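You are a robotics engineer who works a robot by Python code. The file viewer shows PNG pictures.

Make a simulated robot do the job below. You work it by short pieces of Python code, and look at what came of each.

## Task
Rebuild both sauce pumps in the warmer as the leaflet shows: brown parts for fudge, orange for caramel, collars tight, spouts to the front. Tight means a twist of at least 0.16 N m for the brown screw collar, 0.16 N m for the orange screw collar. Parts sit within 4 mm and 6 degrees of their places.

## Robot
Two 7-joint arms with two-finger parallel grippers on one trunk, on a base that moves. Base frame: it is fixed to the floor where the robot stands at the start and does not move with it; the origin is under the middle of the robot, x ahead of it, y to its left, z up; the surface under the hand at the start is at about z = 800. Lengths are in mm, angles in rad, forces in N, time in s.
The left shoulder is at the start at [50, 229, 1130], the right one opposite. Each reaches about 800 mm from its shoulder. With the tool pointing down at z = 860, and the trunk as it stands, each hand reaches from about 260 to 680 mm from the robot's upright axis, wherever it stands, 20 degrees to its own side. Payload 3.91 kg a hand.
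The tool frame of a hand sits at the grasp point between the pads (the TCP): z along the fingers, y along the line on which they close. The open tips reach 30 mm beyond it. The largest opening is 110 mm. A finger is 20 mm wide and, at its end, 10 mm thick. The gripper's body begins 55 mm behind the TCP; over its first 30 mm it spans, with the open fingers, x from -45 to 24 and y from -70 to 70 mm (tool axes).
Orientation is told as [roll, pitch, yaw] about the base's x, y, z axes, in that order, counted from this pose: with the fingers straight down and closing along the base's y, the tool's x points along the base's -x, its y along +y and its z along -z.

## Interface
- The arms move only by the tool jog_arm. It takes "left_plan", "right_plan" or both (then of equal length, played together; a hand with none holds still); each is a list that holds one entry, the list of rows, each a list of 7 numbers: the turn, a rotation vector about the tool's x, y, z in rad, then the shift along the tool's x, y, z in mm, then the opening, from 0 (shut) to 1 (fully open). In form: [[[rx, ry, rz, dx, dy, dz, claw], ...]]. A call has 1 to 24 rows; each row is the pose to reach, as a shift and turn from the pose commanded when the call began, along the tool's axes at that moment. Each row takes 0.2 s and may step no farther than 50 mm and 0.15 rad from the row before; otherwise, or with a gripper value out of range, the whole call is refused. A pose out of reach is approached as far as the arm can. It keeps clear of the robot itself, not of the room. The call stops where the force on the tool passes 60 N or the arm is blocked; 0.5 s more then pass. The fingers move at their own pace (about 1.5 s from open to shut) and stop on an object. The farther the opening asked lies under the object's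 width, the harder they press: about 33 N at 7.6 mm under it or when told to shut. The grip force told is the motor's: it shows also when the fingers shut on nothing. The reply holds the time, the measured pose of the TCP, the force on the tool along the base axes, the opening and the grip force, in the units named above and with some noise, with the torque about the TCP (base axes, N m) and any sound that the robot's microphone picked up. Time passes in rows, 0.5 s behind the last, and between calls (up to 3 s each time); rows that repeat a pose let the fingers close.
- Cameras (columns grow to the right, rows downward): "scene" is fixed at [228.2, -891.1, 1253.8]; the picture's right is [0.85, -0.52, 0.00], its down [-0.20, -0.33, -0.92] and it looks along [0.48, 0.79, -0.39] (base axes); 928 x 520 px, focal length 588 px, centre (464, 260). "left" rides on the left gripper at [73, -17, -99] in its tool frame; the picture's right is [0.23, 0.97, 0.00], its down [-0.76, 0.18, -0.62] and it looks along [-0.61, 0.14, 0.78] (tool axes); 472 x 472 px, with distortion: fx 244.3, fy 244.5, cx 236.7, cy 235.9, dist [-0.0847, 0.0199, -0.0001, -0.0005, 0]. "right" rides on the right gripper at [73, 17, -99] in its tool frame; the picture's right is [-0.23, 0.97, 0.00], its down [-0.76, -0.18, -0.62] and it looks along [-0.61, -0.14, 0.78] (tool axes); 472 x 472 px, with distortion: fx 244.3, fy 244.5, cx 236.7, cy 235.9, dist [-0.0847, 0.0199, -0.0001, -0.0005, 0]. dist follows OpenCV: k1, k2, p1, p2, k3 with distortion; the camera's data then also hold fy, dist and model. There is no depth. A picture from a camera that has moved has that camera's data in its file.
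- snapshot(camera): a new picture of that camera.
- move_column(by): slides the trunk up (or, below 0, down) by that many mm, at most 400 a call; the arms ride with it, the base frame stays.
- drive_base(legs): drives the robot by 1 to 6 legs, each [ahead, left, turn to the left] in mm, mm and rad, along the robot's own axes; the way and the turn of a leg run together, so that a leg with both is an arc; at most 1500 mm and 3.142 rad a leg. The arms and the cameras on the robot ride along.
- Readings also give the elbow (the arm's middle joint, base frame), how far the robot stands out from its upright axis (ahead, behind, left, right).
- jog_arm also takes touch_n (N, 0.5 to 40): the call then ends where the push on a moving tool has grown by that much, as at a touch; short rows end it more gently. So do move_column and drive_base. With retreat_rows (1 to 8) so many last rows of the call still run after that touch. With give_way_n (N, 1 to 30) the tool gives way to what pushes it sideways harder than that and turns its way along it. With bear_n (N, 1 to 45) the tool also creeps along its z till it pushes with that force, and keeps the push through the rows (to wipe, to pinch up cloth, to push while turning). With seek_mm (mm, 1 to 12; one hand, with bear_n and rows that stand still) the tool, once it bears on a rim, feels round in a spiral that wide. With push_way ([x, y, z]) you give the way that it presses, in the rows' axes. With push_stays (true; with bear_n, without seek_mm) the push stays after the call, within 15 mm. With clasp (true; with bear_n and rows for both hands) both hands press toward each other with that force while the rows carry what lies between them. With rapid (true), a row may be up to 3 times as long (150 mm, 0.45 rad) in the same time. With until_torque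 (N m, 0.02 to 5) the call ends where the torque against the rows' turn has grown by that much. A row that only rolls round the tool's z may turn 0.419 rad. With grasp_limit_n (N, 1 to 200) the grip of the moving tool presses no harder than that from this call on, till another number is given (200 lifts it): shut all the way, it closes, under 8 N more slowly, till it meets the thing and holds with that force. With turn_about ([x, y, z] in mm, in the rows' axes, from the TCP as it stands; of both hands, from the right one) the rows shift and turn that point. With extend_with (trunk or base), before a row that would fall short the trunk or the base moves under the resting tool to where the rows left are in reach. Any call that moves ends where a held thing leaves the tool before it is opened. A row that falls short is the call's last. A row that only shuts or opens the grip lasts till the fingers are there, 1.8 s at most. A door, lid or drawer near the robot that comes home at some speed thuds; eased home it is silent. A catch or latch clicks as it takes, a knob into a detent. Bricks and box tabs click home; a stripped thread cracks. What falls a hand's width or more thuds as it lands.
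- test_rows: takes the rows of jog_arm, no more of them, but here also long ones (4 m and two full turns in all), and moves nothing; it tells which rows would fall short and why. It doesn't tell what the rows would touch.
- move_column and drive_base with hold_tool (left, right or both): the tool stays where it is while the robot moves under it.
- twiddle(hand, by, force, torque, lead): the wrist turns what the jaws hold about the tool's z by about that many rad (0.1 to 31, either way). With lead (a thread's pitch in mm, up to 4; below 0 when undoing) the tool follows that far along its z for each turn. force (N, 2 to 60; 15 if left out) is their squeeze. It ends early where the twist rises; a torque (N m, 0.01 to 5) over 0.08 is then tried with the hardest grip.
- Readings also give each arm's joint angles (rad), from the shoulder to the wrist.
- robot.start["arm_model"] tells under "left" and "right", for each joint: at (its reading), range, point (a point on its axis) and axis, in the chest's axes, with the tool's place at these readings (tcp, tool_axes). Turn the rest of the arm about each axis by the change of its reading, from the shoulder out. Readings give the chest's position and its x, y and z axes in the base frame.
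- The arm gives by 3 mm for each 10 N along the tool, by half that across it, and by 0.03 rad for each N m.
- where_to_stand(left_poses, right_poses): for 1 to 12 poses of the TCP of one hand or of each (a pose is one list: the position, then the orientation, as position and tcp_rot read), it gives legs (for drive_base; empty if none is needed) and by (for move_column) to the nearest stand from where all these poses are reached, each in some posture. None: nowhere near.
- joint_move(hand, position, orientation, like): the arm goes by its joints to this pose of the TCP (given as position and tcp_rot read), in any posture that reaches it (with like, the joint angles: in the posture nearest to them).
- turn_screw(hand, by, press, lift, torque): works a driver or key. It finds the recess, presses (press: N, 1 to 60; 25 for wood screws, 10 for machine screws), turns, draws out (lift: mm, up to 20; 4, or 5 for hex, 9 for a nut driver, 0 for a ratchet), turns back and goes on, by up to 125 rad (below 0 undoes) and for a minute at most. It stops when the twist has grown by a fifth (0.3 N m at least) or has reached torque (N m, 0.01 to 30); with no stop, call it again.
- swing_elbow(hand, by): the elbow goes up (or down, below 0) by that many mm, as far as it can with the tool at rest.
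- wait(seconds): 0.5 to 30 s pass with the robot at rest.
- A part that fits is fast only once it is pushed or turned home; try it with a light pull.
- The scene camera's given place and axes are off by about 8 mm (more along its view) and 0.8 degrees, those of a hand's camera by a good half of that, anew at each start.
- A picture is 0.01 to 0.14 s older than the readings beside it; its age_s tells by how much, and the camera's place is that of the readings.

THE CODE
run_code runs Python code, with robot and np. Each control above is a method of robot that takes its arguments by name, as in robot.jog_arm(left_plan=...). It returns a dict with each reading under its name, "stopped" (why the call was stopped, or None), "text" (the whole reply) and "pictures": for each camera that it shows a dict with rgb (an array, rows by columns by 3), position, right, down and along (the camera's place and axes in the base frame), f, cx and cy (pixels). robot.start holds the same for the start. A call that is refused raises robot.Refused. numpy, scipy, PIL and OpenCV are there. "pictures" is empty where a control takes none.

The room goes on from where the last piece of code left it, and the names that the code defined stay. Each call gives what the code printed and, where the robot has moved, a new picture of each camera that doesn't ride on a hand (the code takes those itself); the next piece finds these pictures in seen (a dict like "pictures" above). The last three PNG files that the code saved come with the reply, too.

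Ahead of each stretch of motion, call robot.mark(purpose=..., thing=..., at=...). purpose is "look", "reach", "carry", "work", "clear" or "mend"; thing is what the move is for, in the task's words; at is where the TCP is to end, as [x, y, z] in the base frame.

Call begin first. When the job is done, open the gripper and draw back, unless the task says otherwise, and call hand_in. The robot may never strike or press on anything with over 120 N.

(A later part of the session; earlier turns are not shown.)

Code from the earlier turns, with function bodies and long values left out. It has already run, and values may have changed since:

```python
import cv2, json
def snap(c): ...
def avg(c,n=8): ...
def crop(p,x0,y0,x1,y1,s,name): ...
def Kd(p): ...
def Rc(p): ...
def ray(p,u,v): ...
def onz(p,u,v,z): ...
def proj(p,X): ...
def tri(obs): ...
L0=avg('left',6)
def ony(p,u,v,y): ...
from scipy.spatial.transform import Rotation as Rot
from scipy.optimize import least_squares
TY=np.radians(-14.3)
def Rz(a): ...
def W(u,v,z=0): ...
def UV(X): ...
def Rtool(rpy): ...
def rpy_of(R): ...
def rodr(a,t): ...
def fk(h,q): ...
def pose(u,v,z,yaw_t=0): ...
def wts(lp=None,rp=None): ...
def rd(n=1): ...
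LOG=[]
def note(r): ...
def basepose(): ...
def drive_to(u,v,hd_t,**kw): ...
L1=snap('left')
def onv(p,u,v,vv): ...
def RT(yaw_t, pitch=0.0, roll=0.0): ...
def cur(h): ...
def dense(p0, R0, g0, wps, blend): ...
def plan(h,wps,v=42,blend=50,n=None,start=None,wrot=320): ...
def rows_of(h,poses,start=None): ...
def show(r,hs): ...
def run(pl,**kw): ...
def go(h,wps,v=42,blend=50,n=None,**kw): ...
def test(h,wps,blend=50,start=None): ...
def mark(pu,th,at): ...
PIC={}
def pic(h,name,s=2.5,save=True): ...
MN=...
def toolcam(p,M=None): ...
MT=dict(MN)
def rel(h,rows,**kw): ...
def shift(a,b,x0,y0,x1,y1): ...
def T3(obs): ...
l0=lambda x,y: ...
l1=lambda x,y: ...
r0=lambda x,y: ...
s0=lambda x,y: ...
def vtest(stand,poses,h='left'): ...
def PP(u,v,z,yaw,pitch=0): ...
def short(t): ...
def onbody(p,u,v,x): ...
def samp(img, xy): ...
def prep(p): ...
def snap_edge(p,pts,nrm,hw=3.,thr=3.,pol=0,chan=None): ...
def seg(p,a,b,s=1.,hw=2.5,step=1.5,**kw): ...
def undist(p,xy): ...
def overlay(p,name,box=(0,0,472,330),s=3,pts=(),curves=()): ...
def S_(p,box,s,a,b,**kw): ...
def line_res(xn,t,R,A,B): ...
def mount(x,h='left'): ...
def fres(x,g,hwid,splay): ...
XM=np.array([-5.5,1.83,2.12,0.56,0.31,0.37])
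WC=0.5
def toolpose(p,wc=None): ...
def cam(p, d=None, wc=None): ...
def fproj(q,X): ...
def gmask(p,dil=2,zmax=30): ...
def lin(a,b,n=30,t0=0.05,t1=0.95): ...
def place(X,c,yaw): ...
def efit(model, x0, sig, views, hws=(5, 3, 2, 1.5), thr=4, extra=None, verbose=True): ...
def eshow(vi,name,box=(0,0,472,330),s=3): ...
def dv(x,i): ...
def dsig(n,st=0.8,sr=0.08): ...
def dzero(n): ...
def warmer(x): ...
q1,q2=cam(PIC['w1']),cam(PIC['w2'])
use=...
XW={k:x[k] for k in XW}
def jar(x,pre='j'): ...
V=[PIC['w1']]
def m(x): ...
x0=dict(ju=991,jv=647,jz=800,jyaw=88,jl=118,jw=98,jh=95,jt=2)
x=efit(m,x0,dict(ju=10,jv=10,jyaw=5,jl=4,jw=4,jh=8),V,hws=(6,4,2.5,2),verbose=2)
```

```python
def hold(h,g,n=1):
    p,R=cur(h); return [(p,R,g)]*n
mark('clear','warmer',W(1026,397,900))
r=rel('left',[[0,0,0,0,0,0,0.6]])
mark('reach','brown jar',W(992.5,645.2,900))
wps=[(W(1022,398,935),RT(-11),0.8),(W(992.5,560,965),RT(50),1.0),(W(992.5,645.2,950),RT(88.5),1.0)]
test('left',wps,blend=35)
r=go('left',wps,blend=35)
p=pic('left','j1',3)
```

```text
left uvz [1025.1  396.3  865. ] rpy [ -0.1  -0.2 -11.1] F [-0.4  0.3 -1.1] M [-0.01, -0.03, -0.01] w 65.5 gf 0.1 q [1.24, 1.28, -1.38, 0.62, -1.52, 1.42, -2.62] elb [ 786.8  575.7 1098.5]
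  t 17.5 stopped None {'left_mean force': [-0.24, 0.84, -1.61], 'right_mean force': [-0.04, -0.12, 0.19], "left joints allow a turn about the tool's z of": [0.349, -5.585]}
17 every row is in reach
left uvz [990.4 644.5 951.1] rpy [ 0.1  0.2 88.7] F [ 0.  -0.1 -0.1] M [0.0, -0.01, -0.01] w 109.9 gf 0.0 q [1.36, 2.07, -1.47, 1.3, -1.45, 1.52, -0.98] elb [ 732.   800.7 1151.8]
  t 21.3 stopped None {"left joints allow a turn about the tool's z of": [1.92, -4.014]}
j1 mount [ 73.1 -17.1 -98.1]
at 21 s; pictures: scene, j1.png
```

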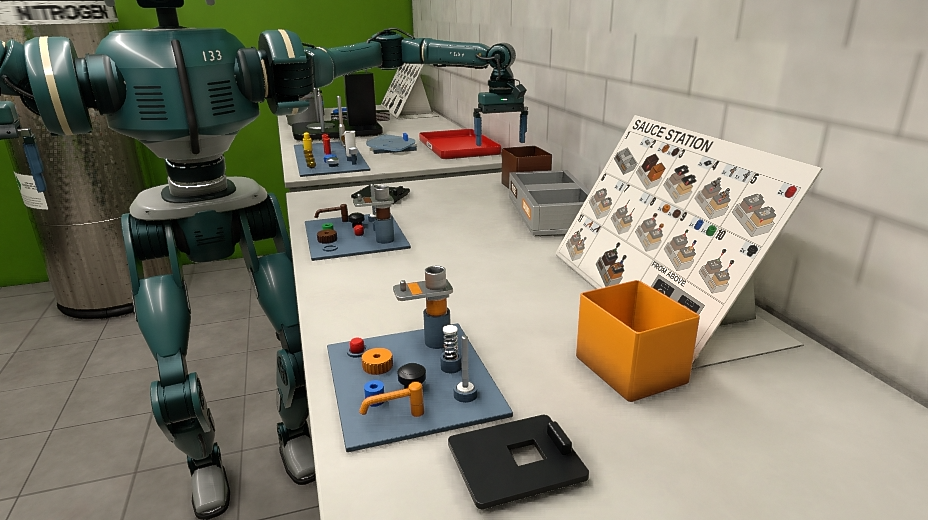

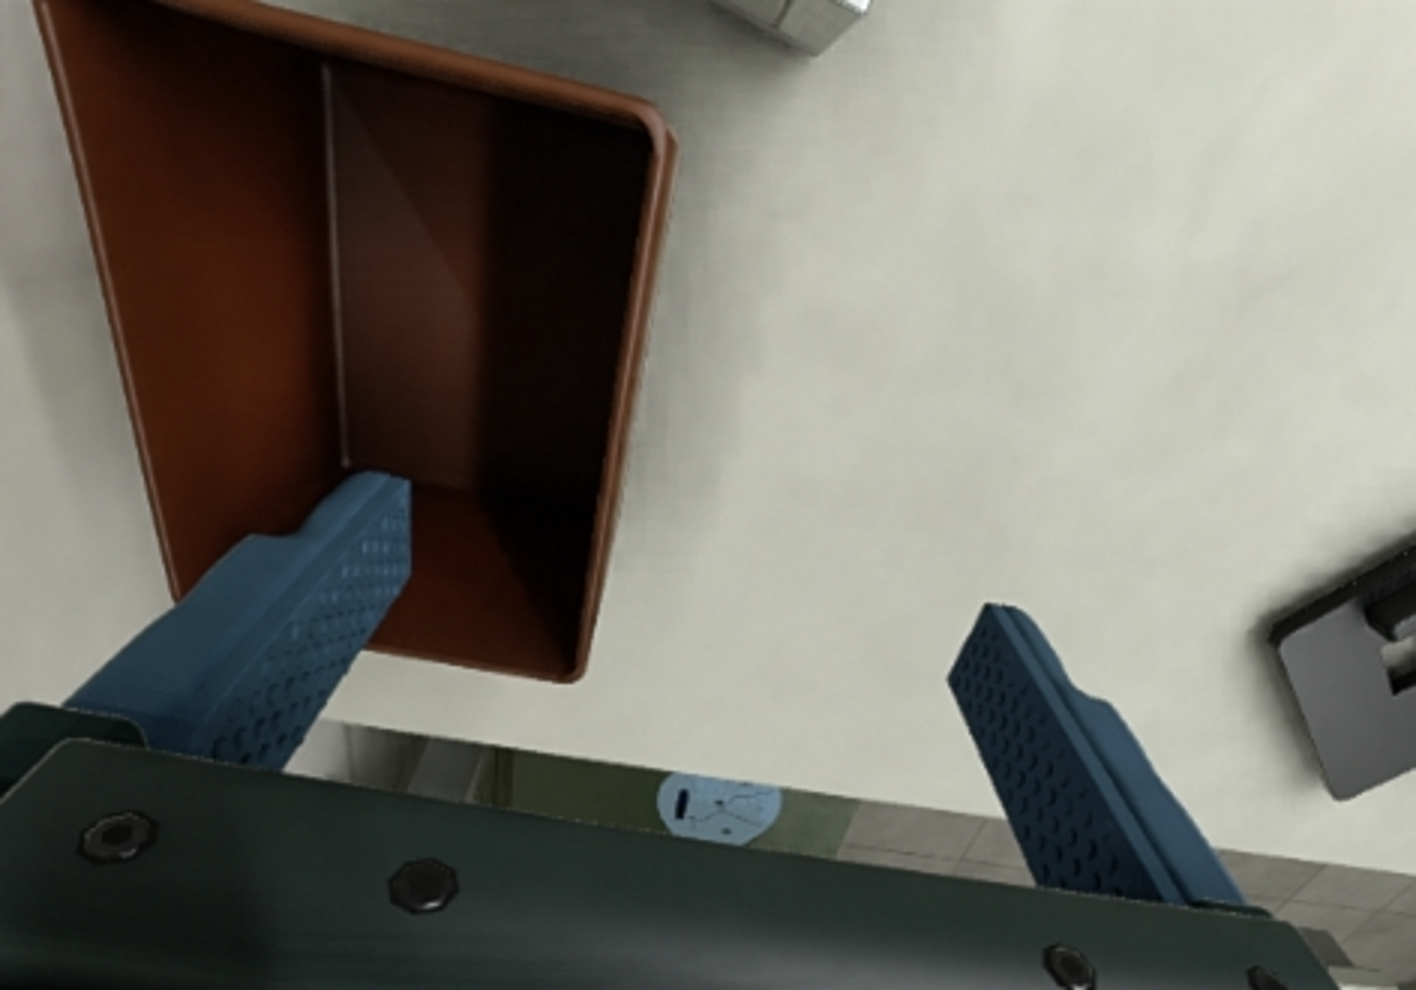

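```python
p=PIC['j1'];q=cam(p)
print([onz(q,u/3,v/3,899) for u,v in [(660,105),(580,683),(178,598),(40,0)]])
print('wall',[onz(q,u/3,v/3,800) for u,v in [(0,278)]], 'end',[onz(q,u/3,v/3,800) for u,v in [(330,722),(900,808)]])
print('lid',[onz(q,u/3,v/3,812) for u,v in [(1277,640),(1340,802)]])
V=[p]
def m(x):
    E=jar(x); return [(cam(V[0],dv(x,0)),{k:E[k] for k in ['b+y','t-y','t+x','t-x']})]
c=np.mean([onz(q,660/3,105/3,899),onz(q,580/3,683/3,899)],0)
x0=dict(ju=c[0]+49,jv=c[1],jz=800,jyaw=88,jl=119,jw=99,jh=99,jt=2)
x=efit(m,x0,dict(ju=10,jv=10,jyaw=5,jl=4,jw=4,jh=1),V,hws=(8,4,2.5,2),verbose=2)
eshow(0,'a.png',(0,0,300,260),4)
S3=snap('scene'); crop(S3,440,90,620,250,7,'b.png')
```

```text
[array([1012.1,  570.2,  899. ]), array([1012.6,  688.1,  899. ]), array([1109.3,  681.8,  899. ]), array([1107.9,  575. ,  899. ])]
wall [array([1211.1,  643. ,  800. ])] end [array([1124.8,  804.6,  800. ]), array([859.5, 806.4, 800. ])]
lid [array([747.4, 677. , 812. ]), array([648.8, 752.2, 812. ])]
ju=1061.11(0.35)  jv=628.82(0.34)  jyaw=89.04(0.09)  jl=119.50(0.79)  jw=97.87(0.69)  jh=98.97(0.97)
0b+y:n30,+0.00,0.36  0t-y:n29,+0.02,0.10  0t+x:n15,+0.02,0.12  0t-x:n19,-0.02,0.11
at 21 s; pictures: a.png, b.png
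```

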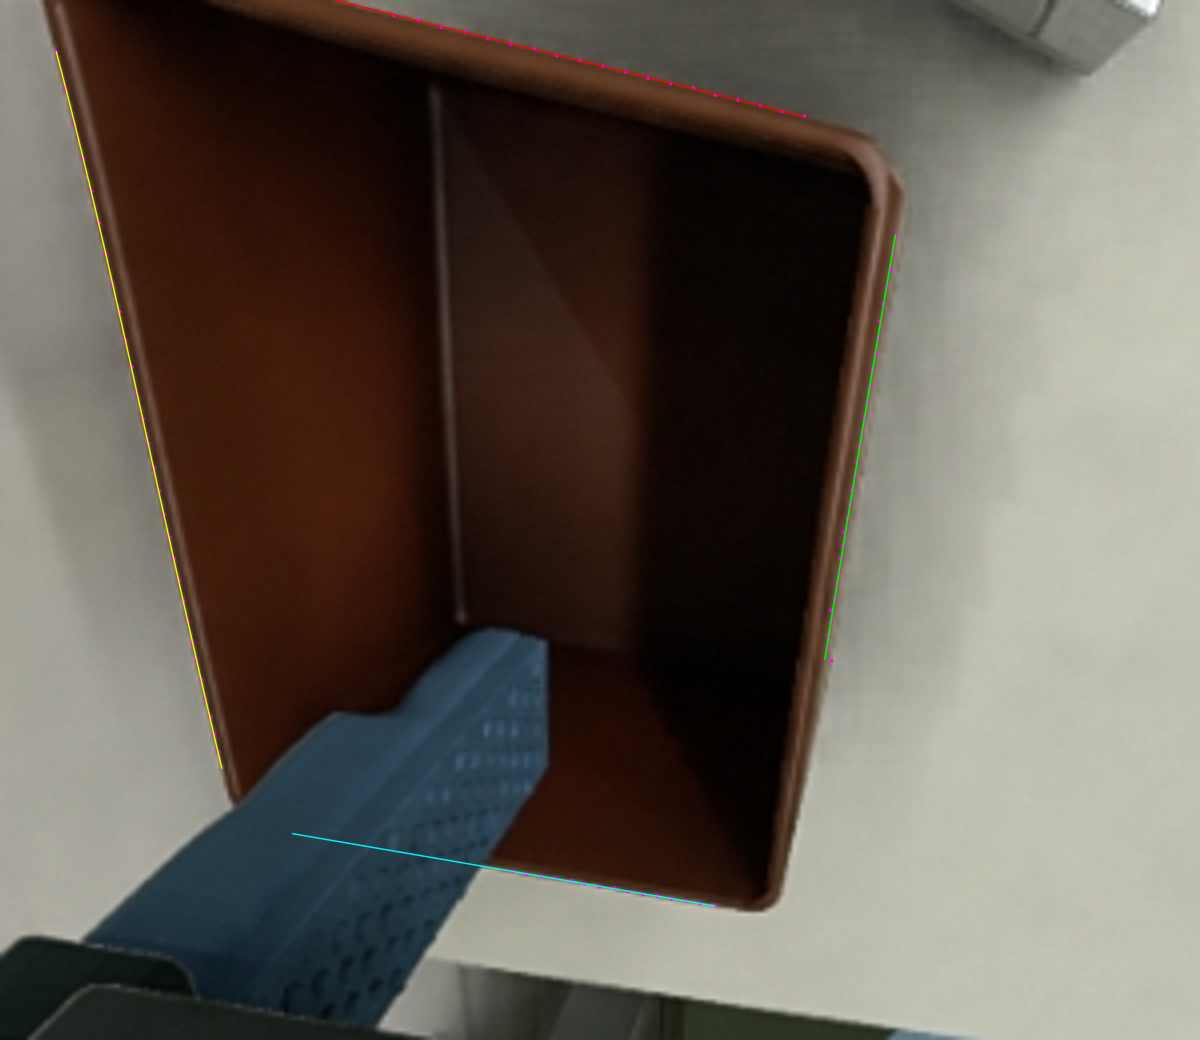

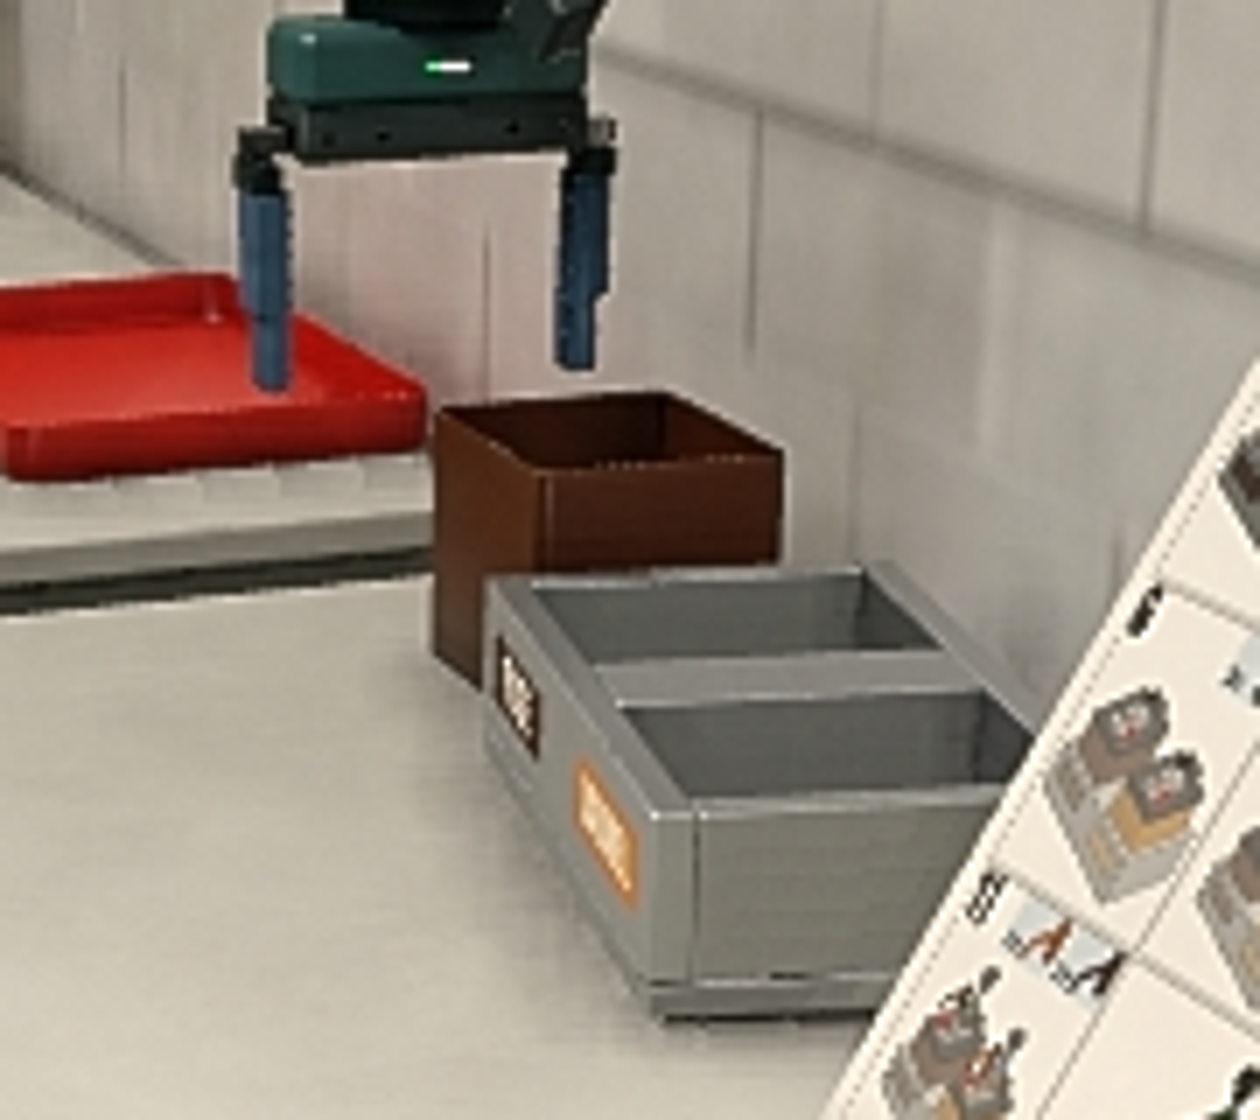

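```python
mark('reach','brown jar',W(1061,628.8,899))
r=go('left',[(W(1061,628.8,942),RT(89),1.0)],v=30)
p=pic('left','j2',3,False)
V=[PIC['j1'],p]
use=[['b+y','t-y','t+x','t-x'],['t+y','t-y','t+x','t-x']]
def m(x):
    E=jar(x); return [(cam(v,dv(x,i)),{k:E[k] for k in use[i]}) for i,v in enumerate(V)]
XJ=efit(m,dict(x,**dzero(2)),dict(ju=10,jv=10,jyaw=5,jl=1,jw=1,jh=2,**dsig(2)),V,hws=(4,2.5,2),verbose=2)
eshow(1,'a.png')
```

```text
left uvz [1060.8  629.3  943. ] rpy [-0.1 -0.1 89.1] F [-0.6 -0.1 -0.8] M [0.03, -0.03, 0.0] w 109.9 gf 0.1 q [1.32, 1.78, -1.42, 0.78, -1.47, 1.54, -1.2] elb [ 776.4  724.7 1135.2]
  t 22.8 stopped None {"left joints allow a turn about the tool's z of": [1.745, -4.189]}
j2 mount [ 75.6 -16.4 -99.3]
ju=1062.79(0.59)  jv=629.18(0.66)  jyaw=88.96(0.09)  jl=119.87(0.66)  jw=98.15(0.58)  jh=97.51(0.92)  d0x=1.44(0.60)  d0y=0.22(0.57)  d0z=-1.03(0.56)  d0a=0.02(0.07)  d0b=-0.04(0.08)  d0c=-0.03(0.07)  d1x=-1.45(0.60)  d1y=-0.23(0.57)  d1z=1.35(0.56)  d1a=0.00(0.08)  d1b=0.00(0.08)  d1c=0.03(0.07)
0b+y:n30,+0.07,0.38  0t-y:n29,+0.03,0.11  0t+x:n15,+0.01,0.12  0t-x:n19,+0.02,0.12  1t+y:n5,-0.23,0.10  1t-y:n4,+1.37,0.69  1t+x:n30,+0.02,0.15  1t-x:n28,+0.01,0.82
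at 23 s; pictures: scene, a.png
```

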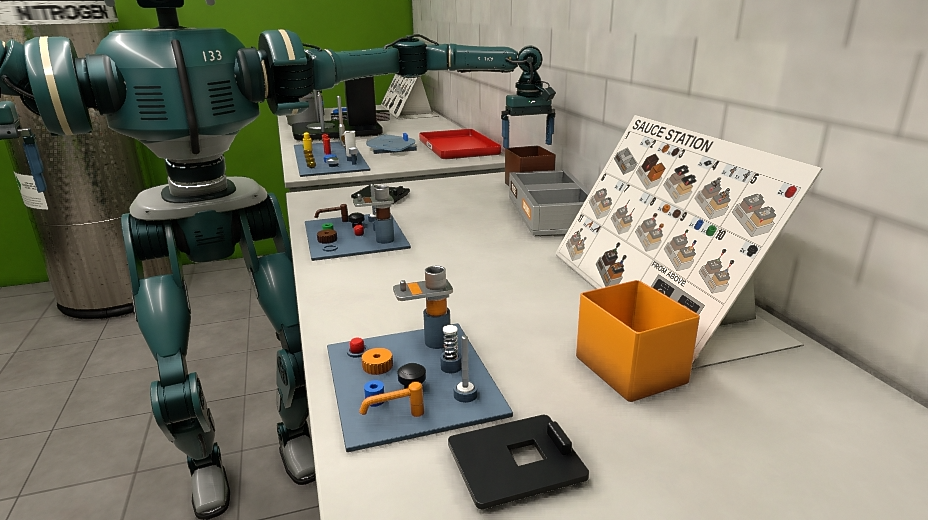

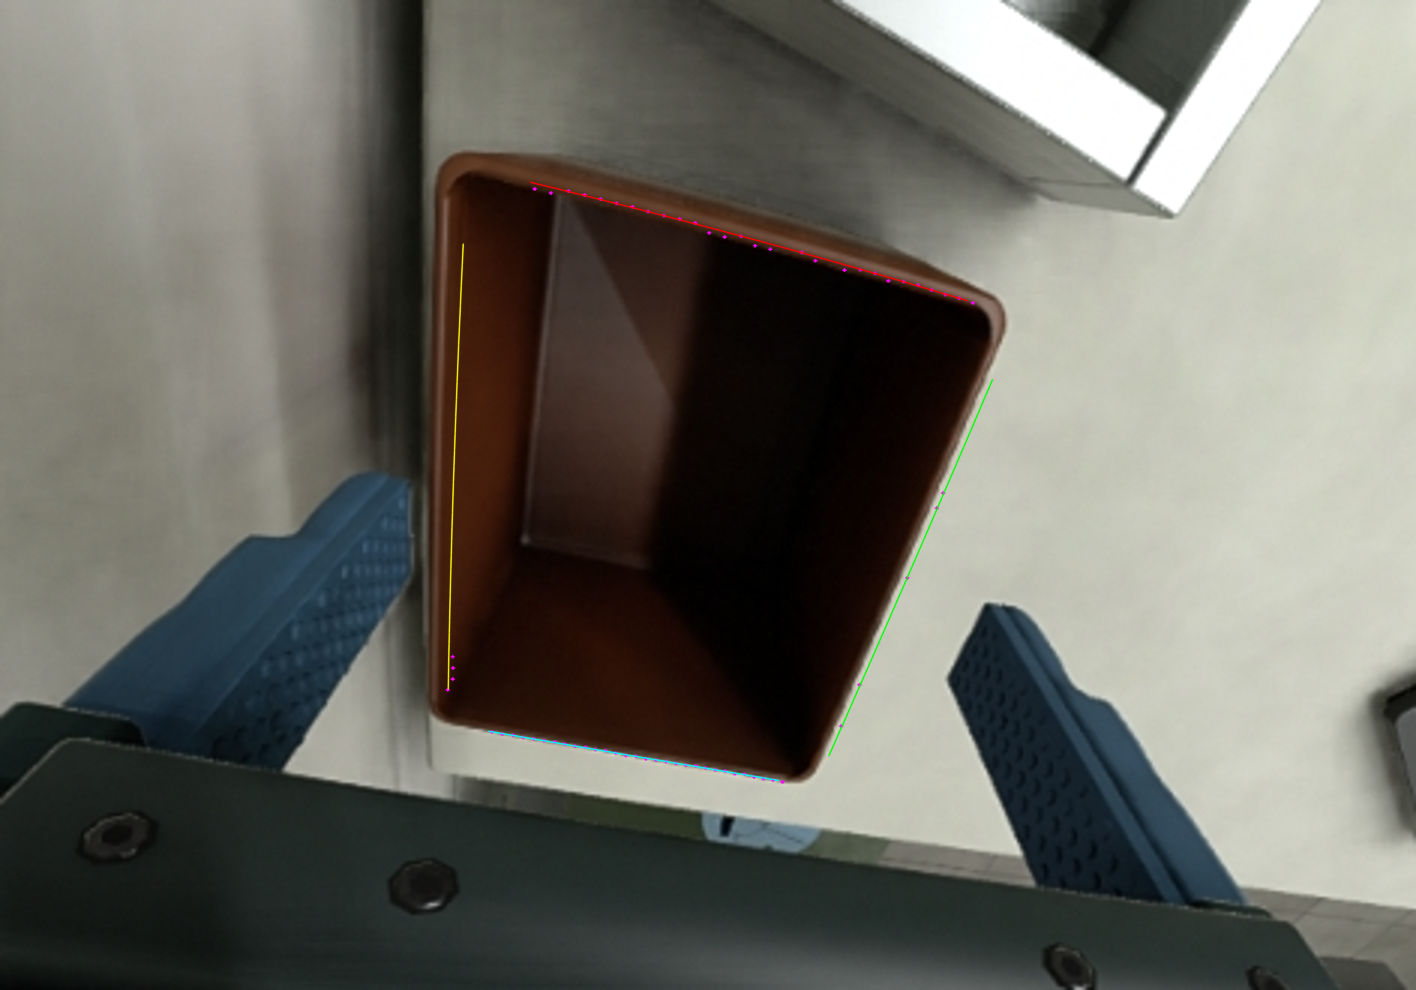

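```python
p2=pic('left','j3',3,False)
a=cv2.cvtColor(PIC['j2']['rgb'],cv2.COLOR_RGB2GRAY).astype(np.float32); b=cv2.cvtColor(p2['rgb'],cv2.COLOR_RGB2GRAY).astype(np.float32)
print('jar',shift(a,b,140,40,340,160),'warmer',shift(a,b,330,3,450,80))
V=[p2]
def m(x):
    E=jar(x); return [(cam(V[0]),{k:(E[k],dict(chan=c)) for k,c in [('t+y',None),('t-y',None),('t+x',None),('i-x',None),('b-x',None)]})]
x0=dict(XJ,ju=1068,jv=627.5,jl=120,jw=100,jh=100,jt=2.5)
XJ=efit(m,x0,dict(ju=10,jv=10,jyaw=5,jl=1,jw=0.3,jh=5,jt=0.3),V,hws=(5,2.5,2),verbose=2)
eshow(0,'a.png',(100,20,380,290),4)
print(toolpose(p2)[0])
```

```text
j3 mount [ 75.6 -16.4 -99.3]
jar (1.0, [0.007000000216066837, -0.0020000000949949026]) warmer (1.0, [-0.003000000026077032, 0.0020000000949949026])
ju=1066.83(0.08)  jv=628.99(0.20)  jyaw=88.83(0.09)  jl=120.13(0.40)  jw=100.08(0.28)  jh=96.42(0.43)  jt=1.31(0.10)
0t+y:n30,+0.00,0.13  0t-y:n26,+0.70,1.39  0t+x:n30,-0.01,0.13  0i-x:n25,+1.78,0.96  0b-x:n30,-0.09,0.09
[1060.6  627.9  943. ]
at 23 s; pictures: a.png
```

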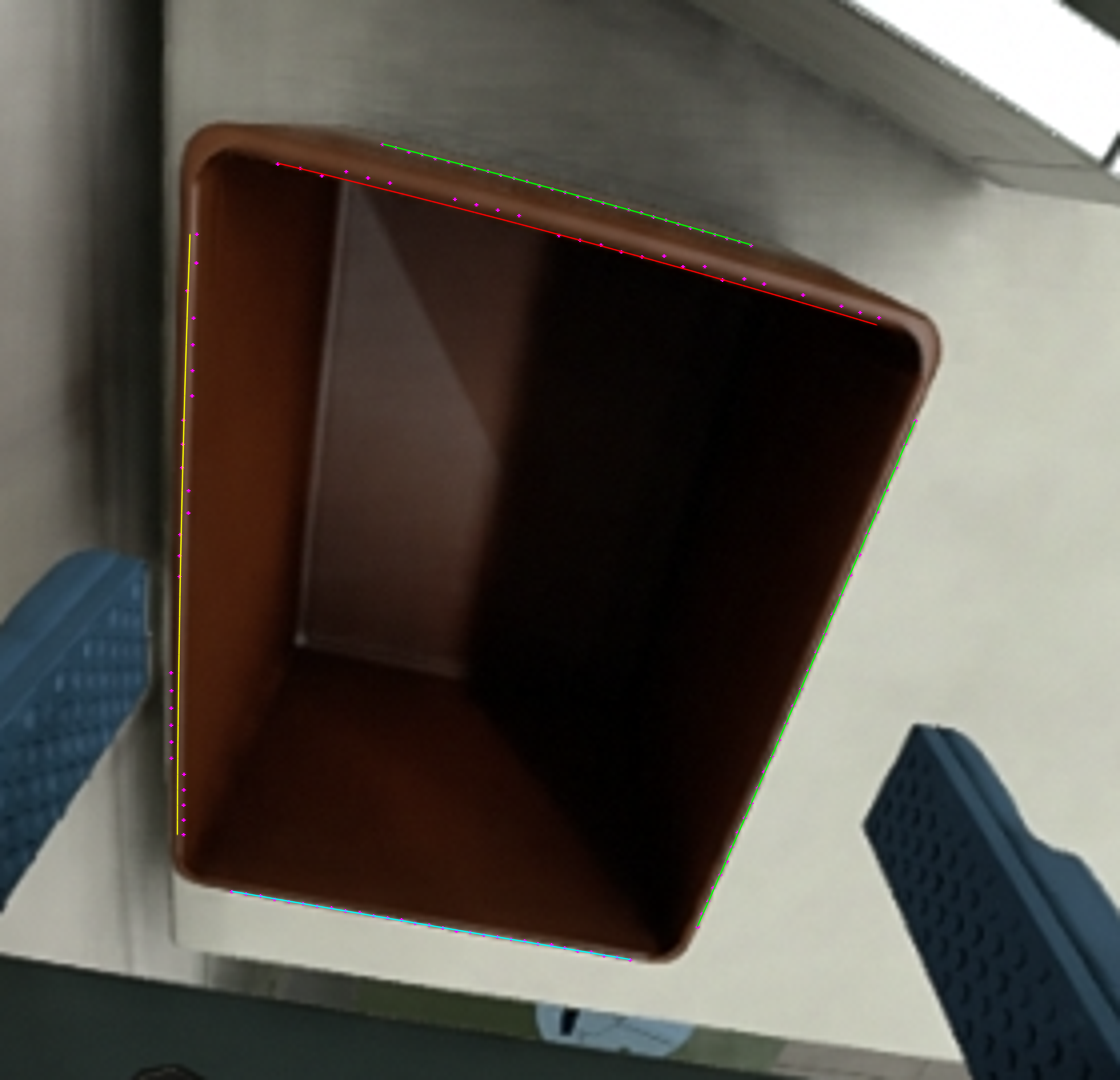

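```python
def outward(q,X,c):
    uv=fproj(q,X);tg=uv[-1]-uv[0];nr=np.array([-tg[1],tg[0]]); return 1 if nr@(uv.mean(0)-fproj(q,[c])[0])>0 else -1
def m(x):
    E=jar(x);q=cam(V[0]);c=(x['ju'],x['jv'],880)
    return [(q,{k:(E[k],dict(chan=np.array([-0.6,1,0.4])*outward(q,E[k],c))) for k in ('t+y','t-y','t+x','b-x')})]
x0=dict(XJ,ju=1067.5,jv=628,jl=120,jw=100,jh=100,jt=2.5)
XJ=efit(m,x0,dict(ju=10,jv=10,jyaw=5,jl=1,jw=0.3,jh=5),V,hws=(4,2.5,2),verbose=2)
eshow(0,'a.png',(100,20,380,290),4)
```

```text
ju=1067.55(0.05)  jv=628.25(0.19)  jyaw=88.89(0.08)  jl=118.55(0.38)  jw=100.16(0.28)  jh=98.11(0.41)
0t+y:n30,+0.01,0.15  0t-y:n30,+0.01,0.18  0t+x:n30,-0.00,0.15  0b-x:n30,+0.01,0.12
at 23 s; pictures: a.png
```

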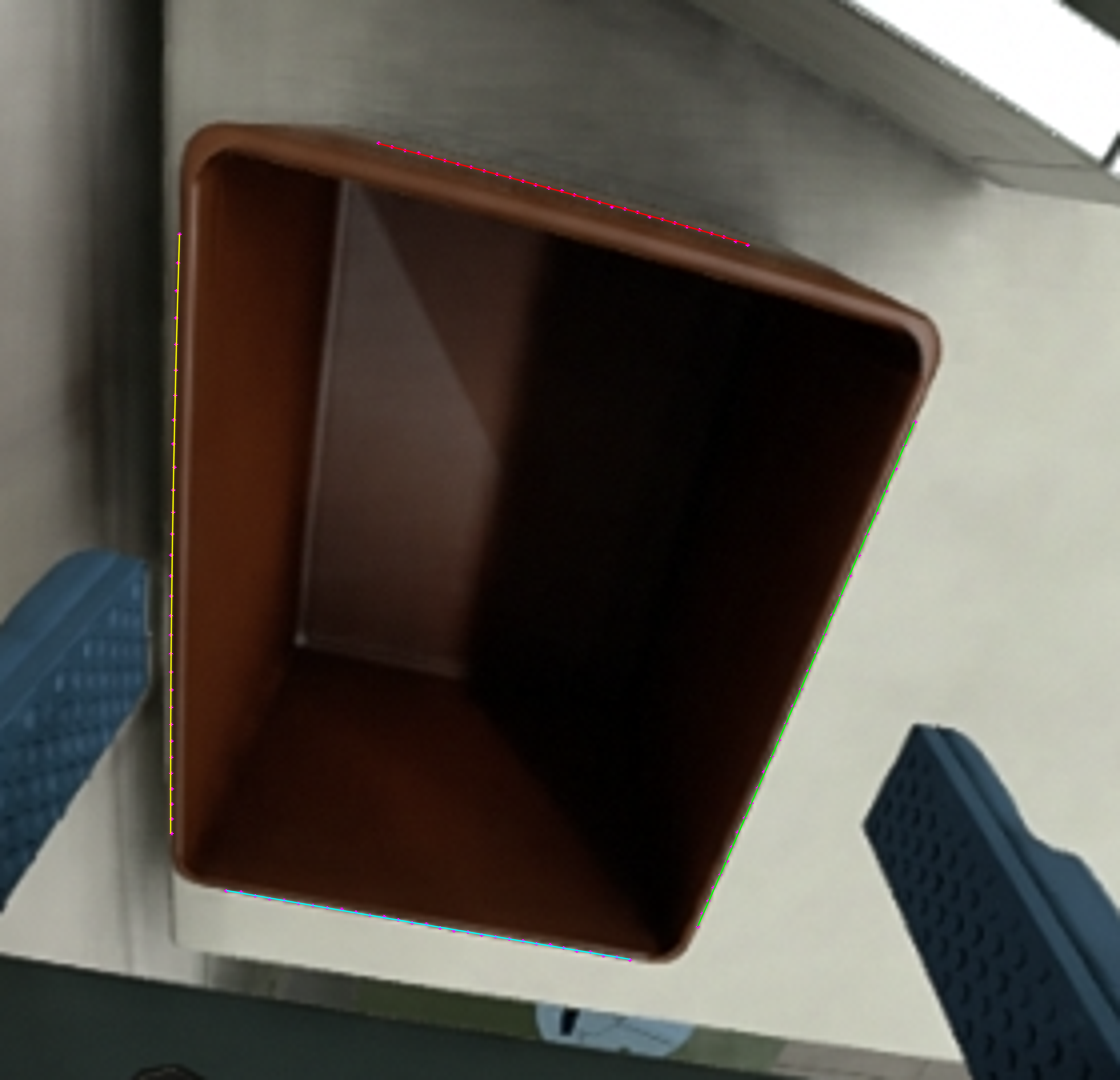

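```python
def D(h,dp,dyaw=0,g=None,R=None):
    p,R0=cur(h); return (p+Rz(TY)@np.array(dp,float),Rz(np.radians(dyaw))@R0 if R is None else R,g)
print('back edge',onz(cam(p2),425/3,100/3,800))
mark('reach','brown jar',W(1067.5,628.2,899))
ps=plan('left',[D('left',(6.9,0.3,-6),-0.15),D('left',(6.9,0.3,-44),-0.15)],v=16,blend=4)
r=run({'left':ps+[(ps[-1][0],ps[-1][1],0.8)]})
p=pic('left','j4',3)
```

```text
back edge [1148.9  561.   800. ]
left uvz [1067.   630.5  897.2] rpy [-0.3 -0.1 89.2] F [-0.6  0.7  0.9] M [-0.05, -0.01, -0.01] w 99.6 gf 32.8 q [1.3, 1.73, -1.61, 0.71, -1.3, 1.4, -1.25] elb [ 778.2  708.5 1132.4]
  t 24.5 stopped None {"left joints allow a turn about the tool's z of": [1.745, -4.189]}
j4 mount [ 73.  -17.5 -98.8]
at 25 s; pictures: scene, j4.png
```

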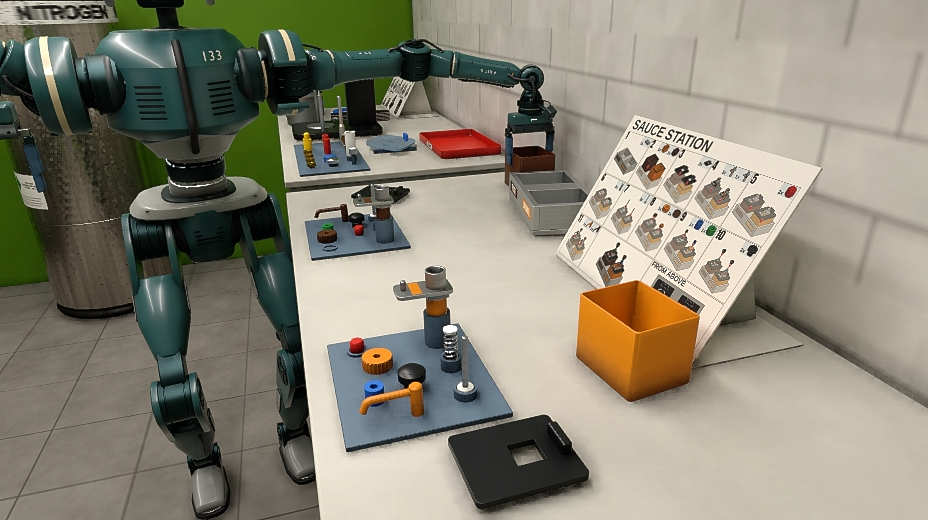

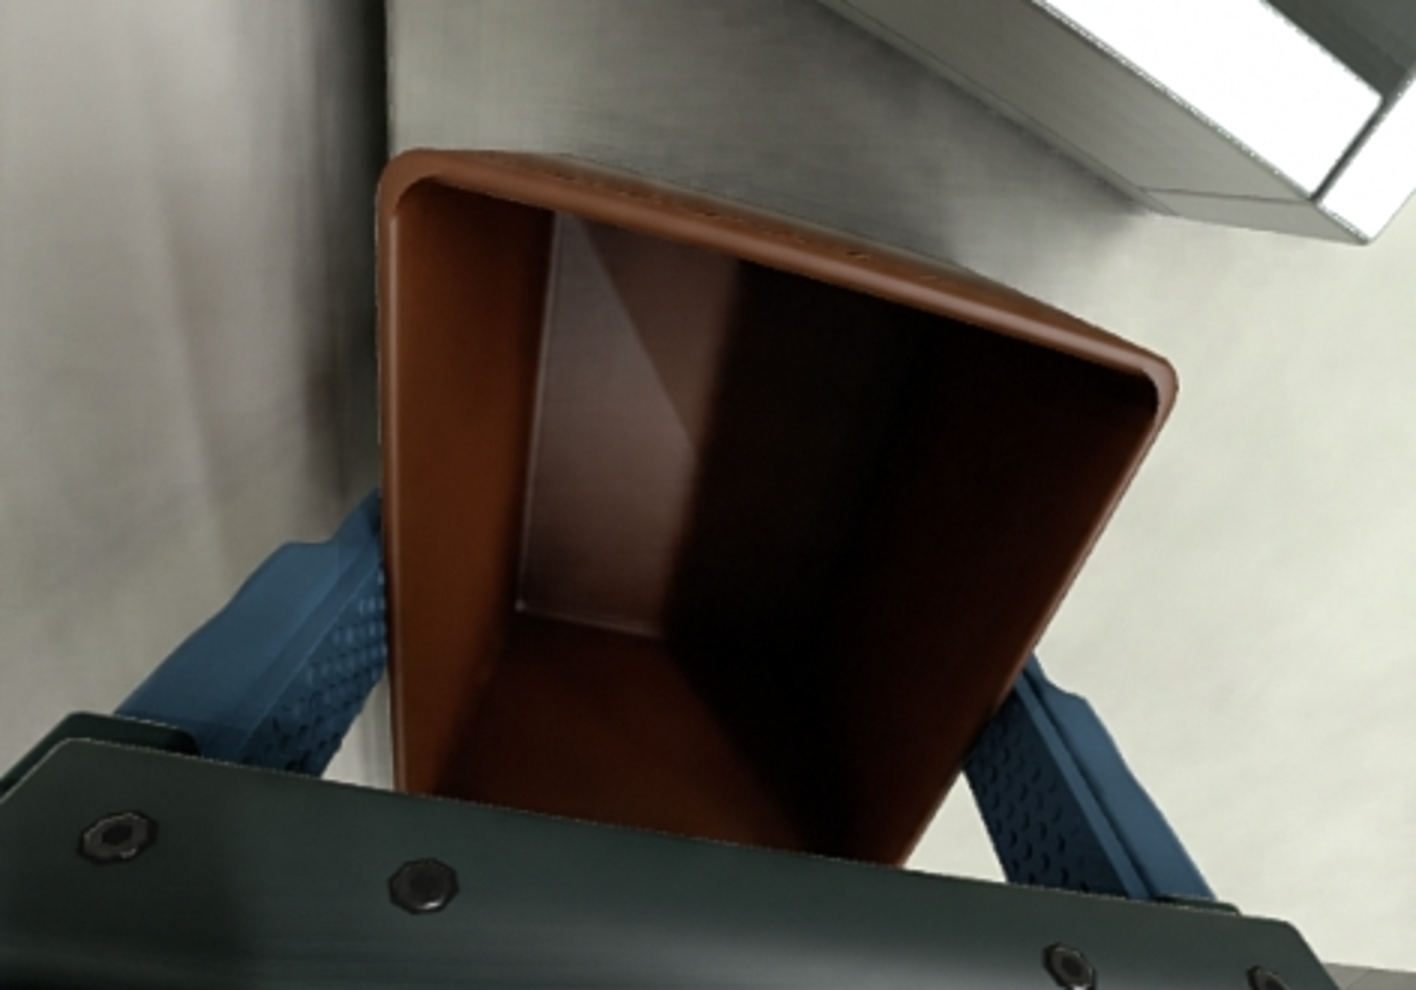

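```python
def WP(a,b,z): return place([[a,b,z]],(XW['wu'],XW['wv']),XW['wyaw'])[0]
cF=WP(0,75,0);cC=WP(0,-75,0); print(cF,cC)
mark('carry','brown jar',W(cF[0],cF[1],914))
wps=[D('left',(-4,3,92)),(W(cF[0],cF[1]+10,992),RT(-8),None),(W(cF[0],cF[1],975),RT(-11.2),None)]
test('left',wps,blend=(18,10))
r=go('left',wps,v=38,blend=(18,10))
p=pic('left','j5',3)
```

```text
[1039.5  471.5    0. ] [1010.3  324.4    0. ]
18 every row is in reach
left uvz [1040.4  472.   976.1] rpy [  0.1   0.2 -11.3] F [-0.1 -0.1 -1.5] M [0.01, -0.01, -0.04] w 99.7 gf 32.4 q [1.2, 1.48, -0.94, 0.77, -1.78, 1.73, -2.69] elb [ 789.8  637.  1123.7]
  t 28.9 stopped None {"left joints allow a turn about the tool's z of": [0.175, -5.585]}
j5 mount [ 73.  -18.8 -97.4]
at 29 s; pictures: scene, j5.png
```

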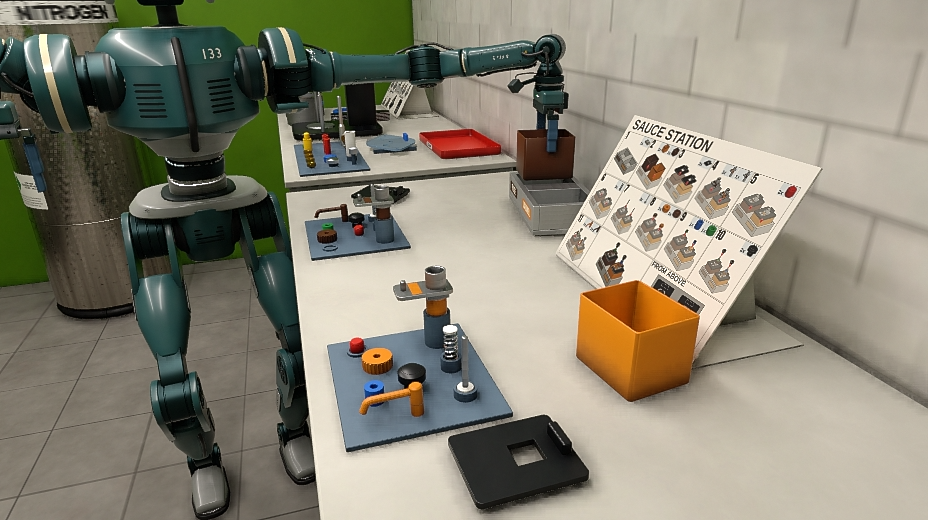

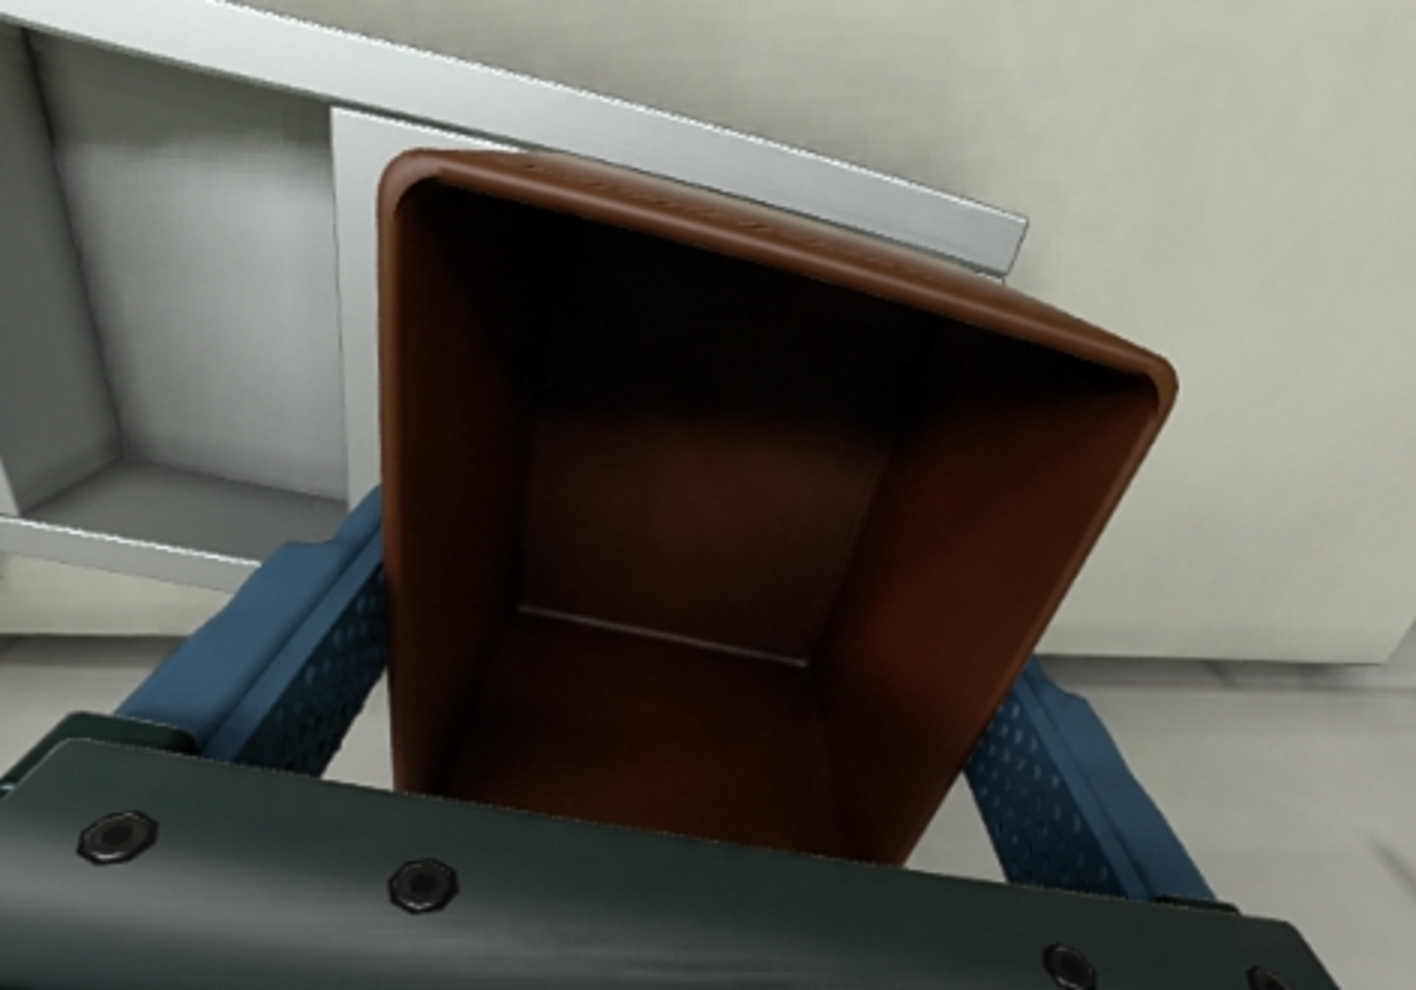

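```python
p=PIC['j5']
def polymask(p,polys,s=3,dil=2):
    m=gmask(p).copy()
    for P_ in polys:
        mm=np.zeros_like(m);cv2.fillPoly(mm,[np.round(np.array(P_)/s).astype(np.int32)],1); m|=cv2.dilate(mm,np.ones((2*dil+1,2*dil+1),np.uint8))
    return m
JP=[(378,180),(410,148),(540,150),(960,265),(1178,365),(900,870),(392,795)]
p['mask']=polymask(p,[JP],dil=1)
V=[PIC['w1'],PIC['w2'],PIC['w3'],p]
use=[['front_in','front_in2','divr','divl','left_in','right_in','right_out','left_out','fl_back','fl_back2'],['front_in','front_in2','divr','divl','left_in','left_out','fl_back2','fl_right','fl_left']]
use.append(use[1]);use.append(['front_in','divr','back_in2','front_out','left_out0','fl_right'])
def warmer2(x):
    E=warmer(x);h=x['wd']/2;o=x['dw']/2+x['ww']
    E['left_out0']=place(lin((-h-x['rim'],o+x['sr'],x['zt']),(-h,o+x['sr'],x['zt']),10,0.15,0.85),(x['wu'],x['wv']),x['wyaw'])
    E['right_out0']=place(lin((-h-x['rim'],-o-x['sr'],x['zt']),(-h,-o-x['sr'],x['zt']),10,0.15,0.85),(x['wu'],x['wv']),x['wyaw'])
    return E
def m(x):
    E=warmer2(x); return [(cam(p,dv(x,i)),{k:(E[k],dict(thr=1.5,w=0.5) if k.startswith('fl') else {}) for k in use[i]}) for i,p in enumerate(V)]
x=efit(m,dict(XW,rim=14,**dzero(4)),dict(wu=5,wv=5,wyaw=2,zt=5,zf=10,wd=10,ww=5,dw=3,sr=3,rim=3,**dsig(4)),V,hws=(4,2.5,2),verbose=2)
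eshow(3,'a.png'); XW={k:x[k] for k in XW}; d5=dv(x,3)
t,R=toolpose(p); print('tool',t+d5[:3],'well',WP(0,XW['dw']/2+XW['ww']/2,0),np.degrees(rpy_of(R))+d5[3:])
# jar in tool frame
def tcam(p): 
    q=toolcam(p); q=dict(q); F=np.diag([-1.,1,-1]); q['position']=F@q['position']; q['right'],q['down'],q['along']=(F@Rc(q)).T; return q
V=[dict(p,mask=gmask(p))]
def m(x):
    E=jar(x);q=tcam(p);c=(x['ju'],x['jv'],-20)
    E2={k:(E[k],dict(chan=np.array([-0.6,1,0.4])*outward(q,E[k],c))) for k in ('t+y','t-y','b-x')}
    E2['i-x']=(E['i-x'],dict(pol=-outward(q,E['i-x'],c)*-1))
    return [(q,E2)]
xj=efit(m,dict(ju=0,jv=0,jz=-98,jyaw=0,jl=119,jw=100,jh=99,jt=3),dict(ju=3,jv=1,jyaw=1,jz=3,jt=0.5),V,hws=(4,2.5,2),verbose=2)
eshow(0,'b.png')
```

```text
wu=1025.12(0.58)  wv=397.85(0.42)  wyaw=-11.19(0.05)  zt=868.59(0.78)  zf=815.62(0.99)  wd=123.76(0.56)  ww=102.76(0.46)  dw=47.09(0.22)  rim=11.93(0.13)  sr=13.61(0.18)  d0x=-0.07(0.59)  d0y=0.46(0.44)  d0z=-0.61(0.55)  d0a=0.01(0.06)  d0b=-0.10(0.07)  d0c=0.01(0.06)  d1x=-0.45(0.42)  d1y=-0.51(0.43)  d1z=0.02(0.49)  d1a=-0.01(0.04)  d1b=-0.02(0.07)  d1c=0.05(0.05)  d2x=-0.12(0.42)  d2y=0.16(0.42)  d2z=0.08(0.49)  d2a=-0.03(0.04)  d2b=0.04(0.07)  d2c=-0.00(0.05)  d3x=0.64(0.46)  d3y=-0.11(0.47)  d3z=0.52(0.48)  d3a=0.08(0.06)  d3b=0.03(0.08)  d3c=-0.03(0.05)
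0front_in:n12,+0.04,0.22  0front_in2:n22,-0.13,0.13  0divr:n28,+0.03,0.15  0divl:n27,+0.01,0.16  0left_in:n15,+0.05,0.06  0right_in:n10,-0.38,0.11  0right_out:n13,+0.07,0.12  0left_out:n8,-0.04,0.26  0fl_back:n30,+0.48,0.39  0fl_back2:n10,+0.54,0.24  1front_in:n18,-0.01,0.29  1front_in2:n14,-0.00,0.36  1divr:n23,+0.01,0.77  1divl:n17,+0.14,0.89  1left_in:n10,-0.26,0.11  1left_out:n5,+0.77,0.11  1fl_back2:n7,+0.84,0.60  1fl_right:n22,-0.16,1.02  1fl_left:n25,+0.14,0.71  2front_in:n18,-0.01,0.13  2front_in2:n17,-0.04,0.14  2divr:n9,+0.05,0.60  2divl:n12,-0.06,0.96  2left_in:n11,-0.32,0.08  2left_out:n7,+0.53,0.18  2fl_back2:n14,-0.16,1.01  2fl_right:n22,-0.03,1.14  2fl_left:n29,+0.15,0.64  3front_in:n20,+0.10,0.10  3divr:n24,+0.09,0.27  3back_in2:n19,-0.14,0.12  3front_out:n40,-0.00,0.22  3left_out0:n10,-0.14,0.11  3fl_right:n28,-0.00,0.80
tool [1040.8  470.9  975.8] well [1039.7  471.3    0. ] [  0.1   0.2 -11.4]
ju=-0.89(0.06)  jv=0.03(0.06)  jz=-97.86(0.09)  jyaw=-0.29(0.08)  jt=3.00(0.50)
0t+y:n15,+0.02,0.14  0t-y:n13,+0.05,0.23  0b-x:n30,+0.00,0.13
at 29 s; pictures: a.png, b.png
```

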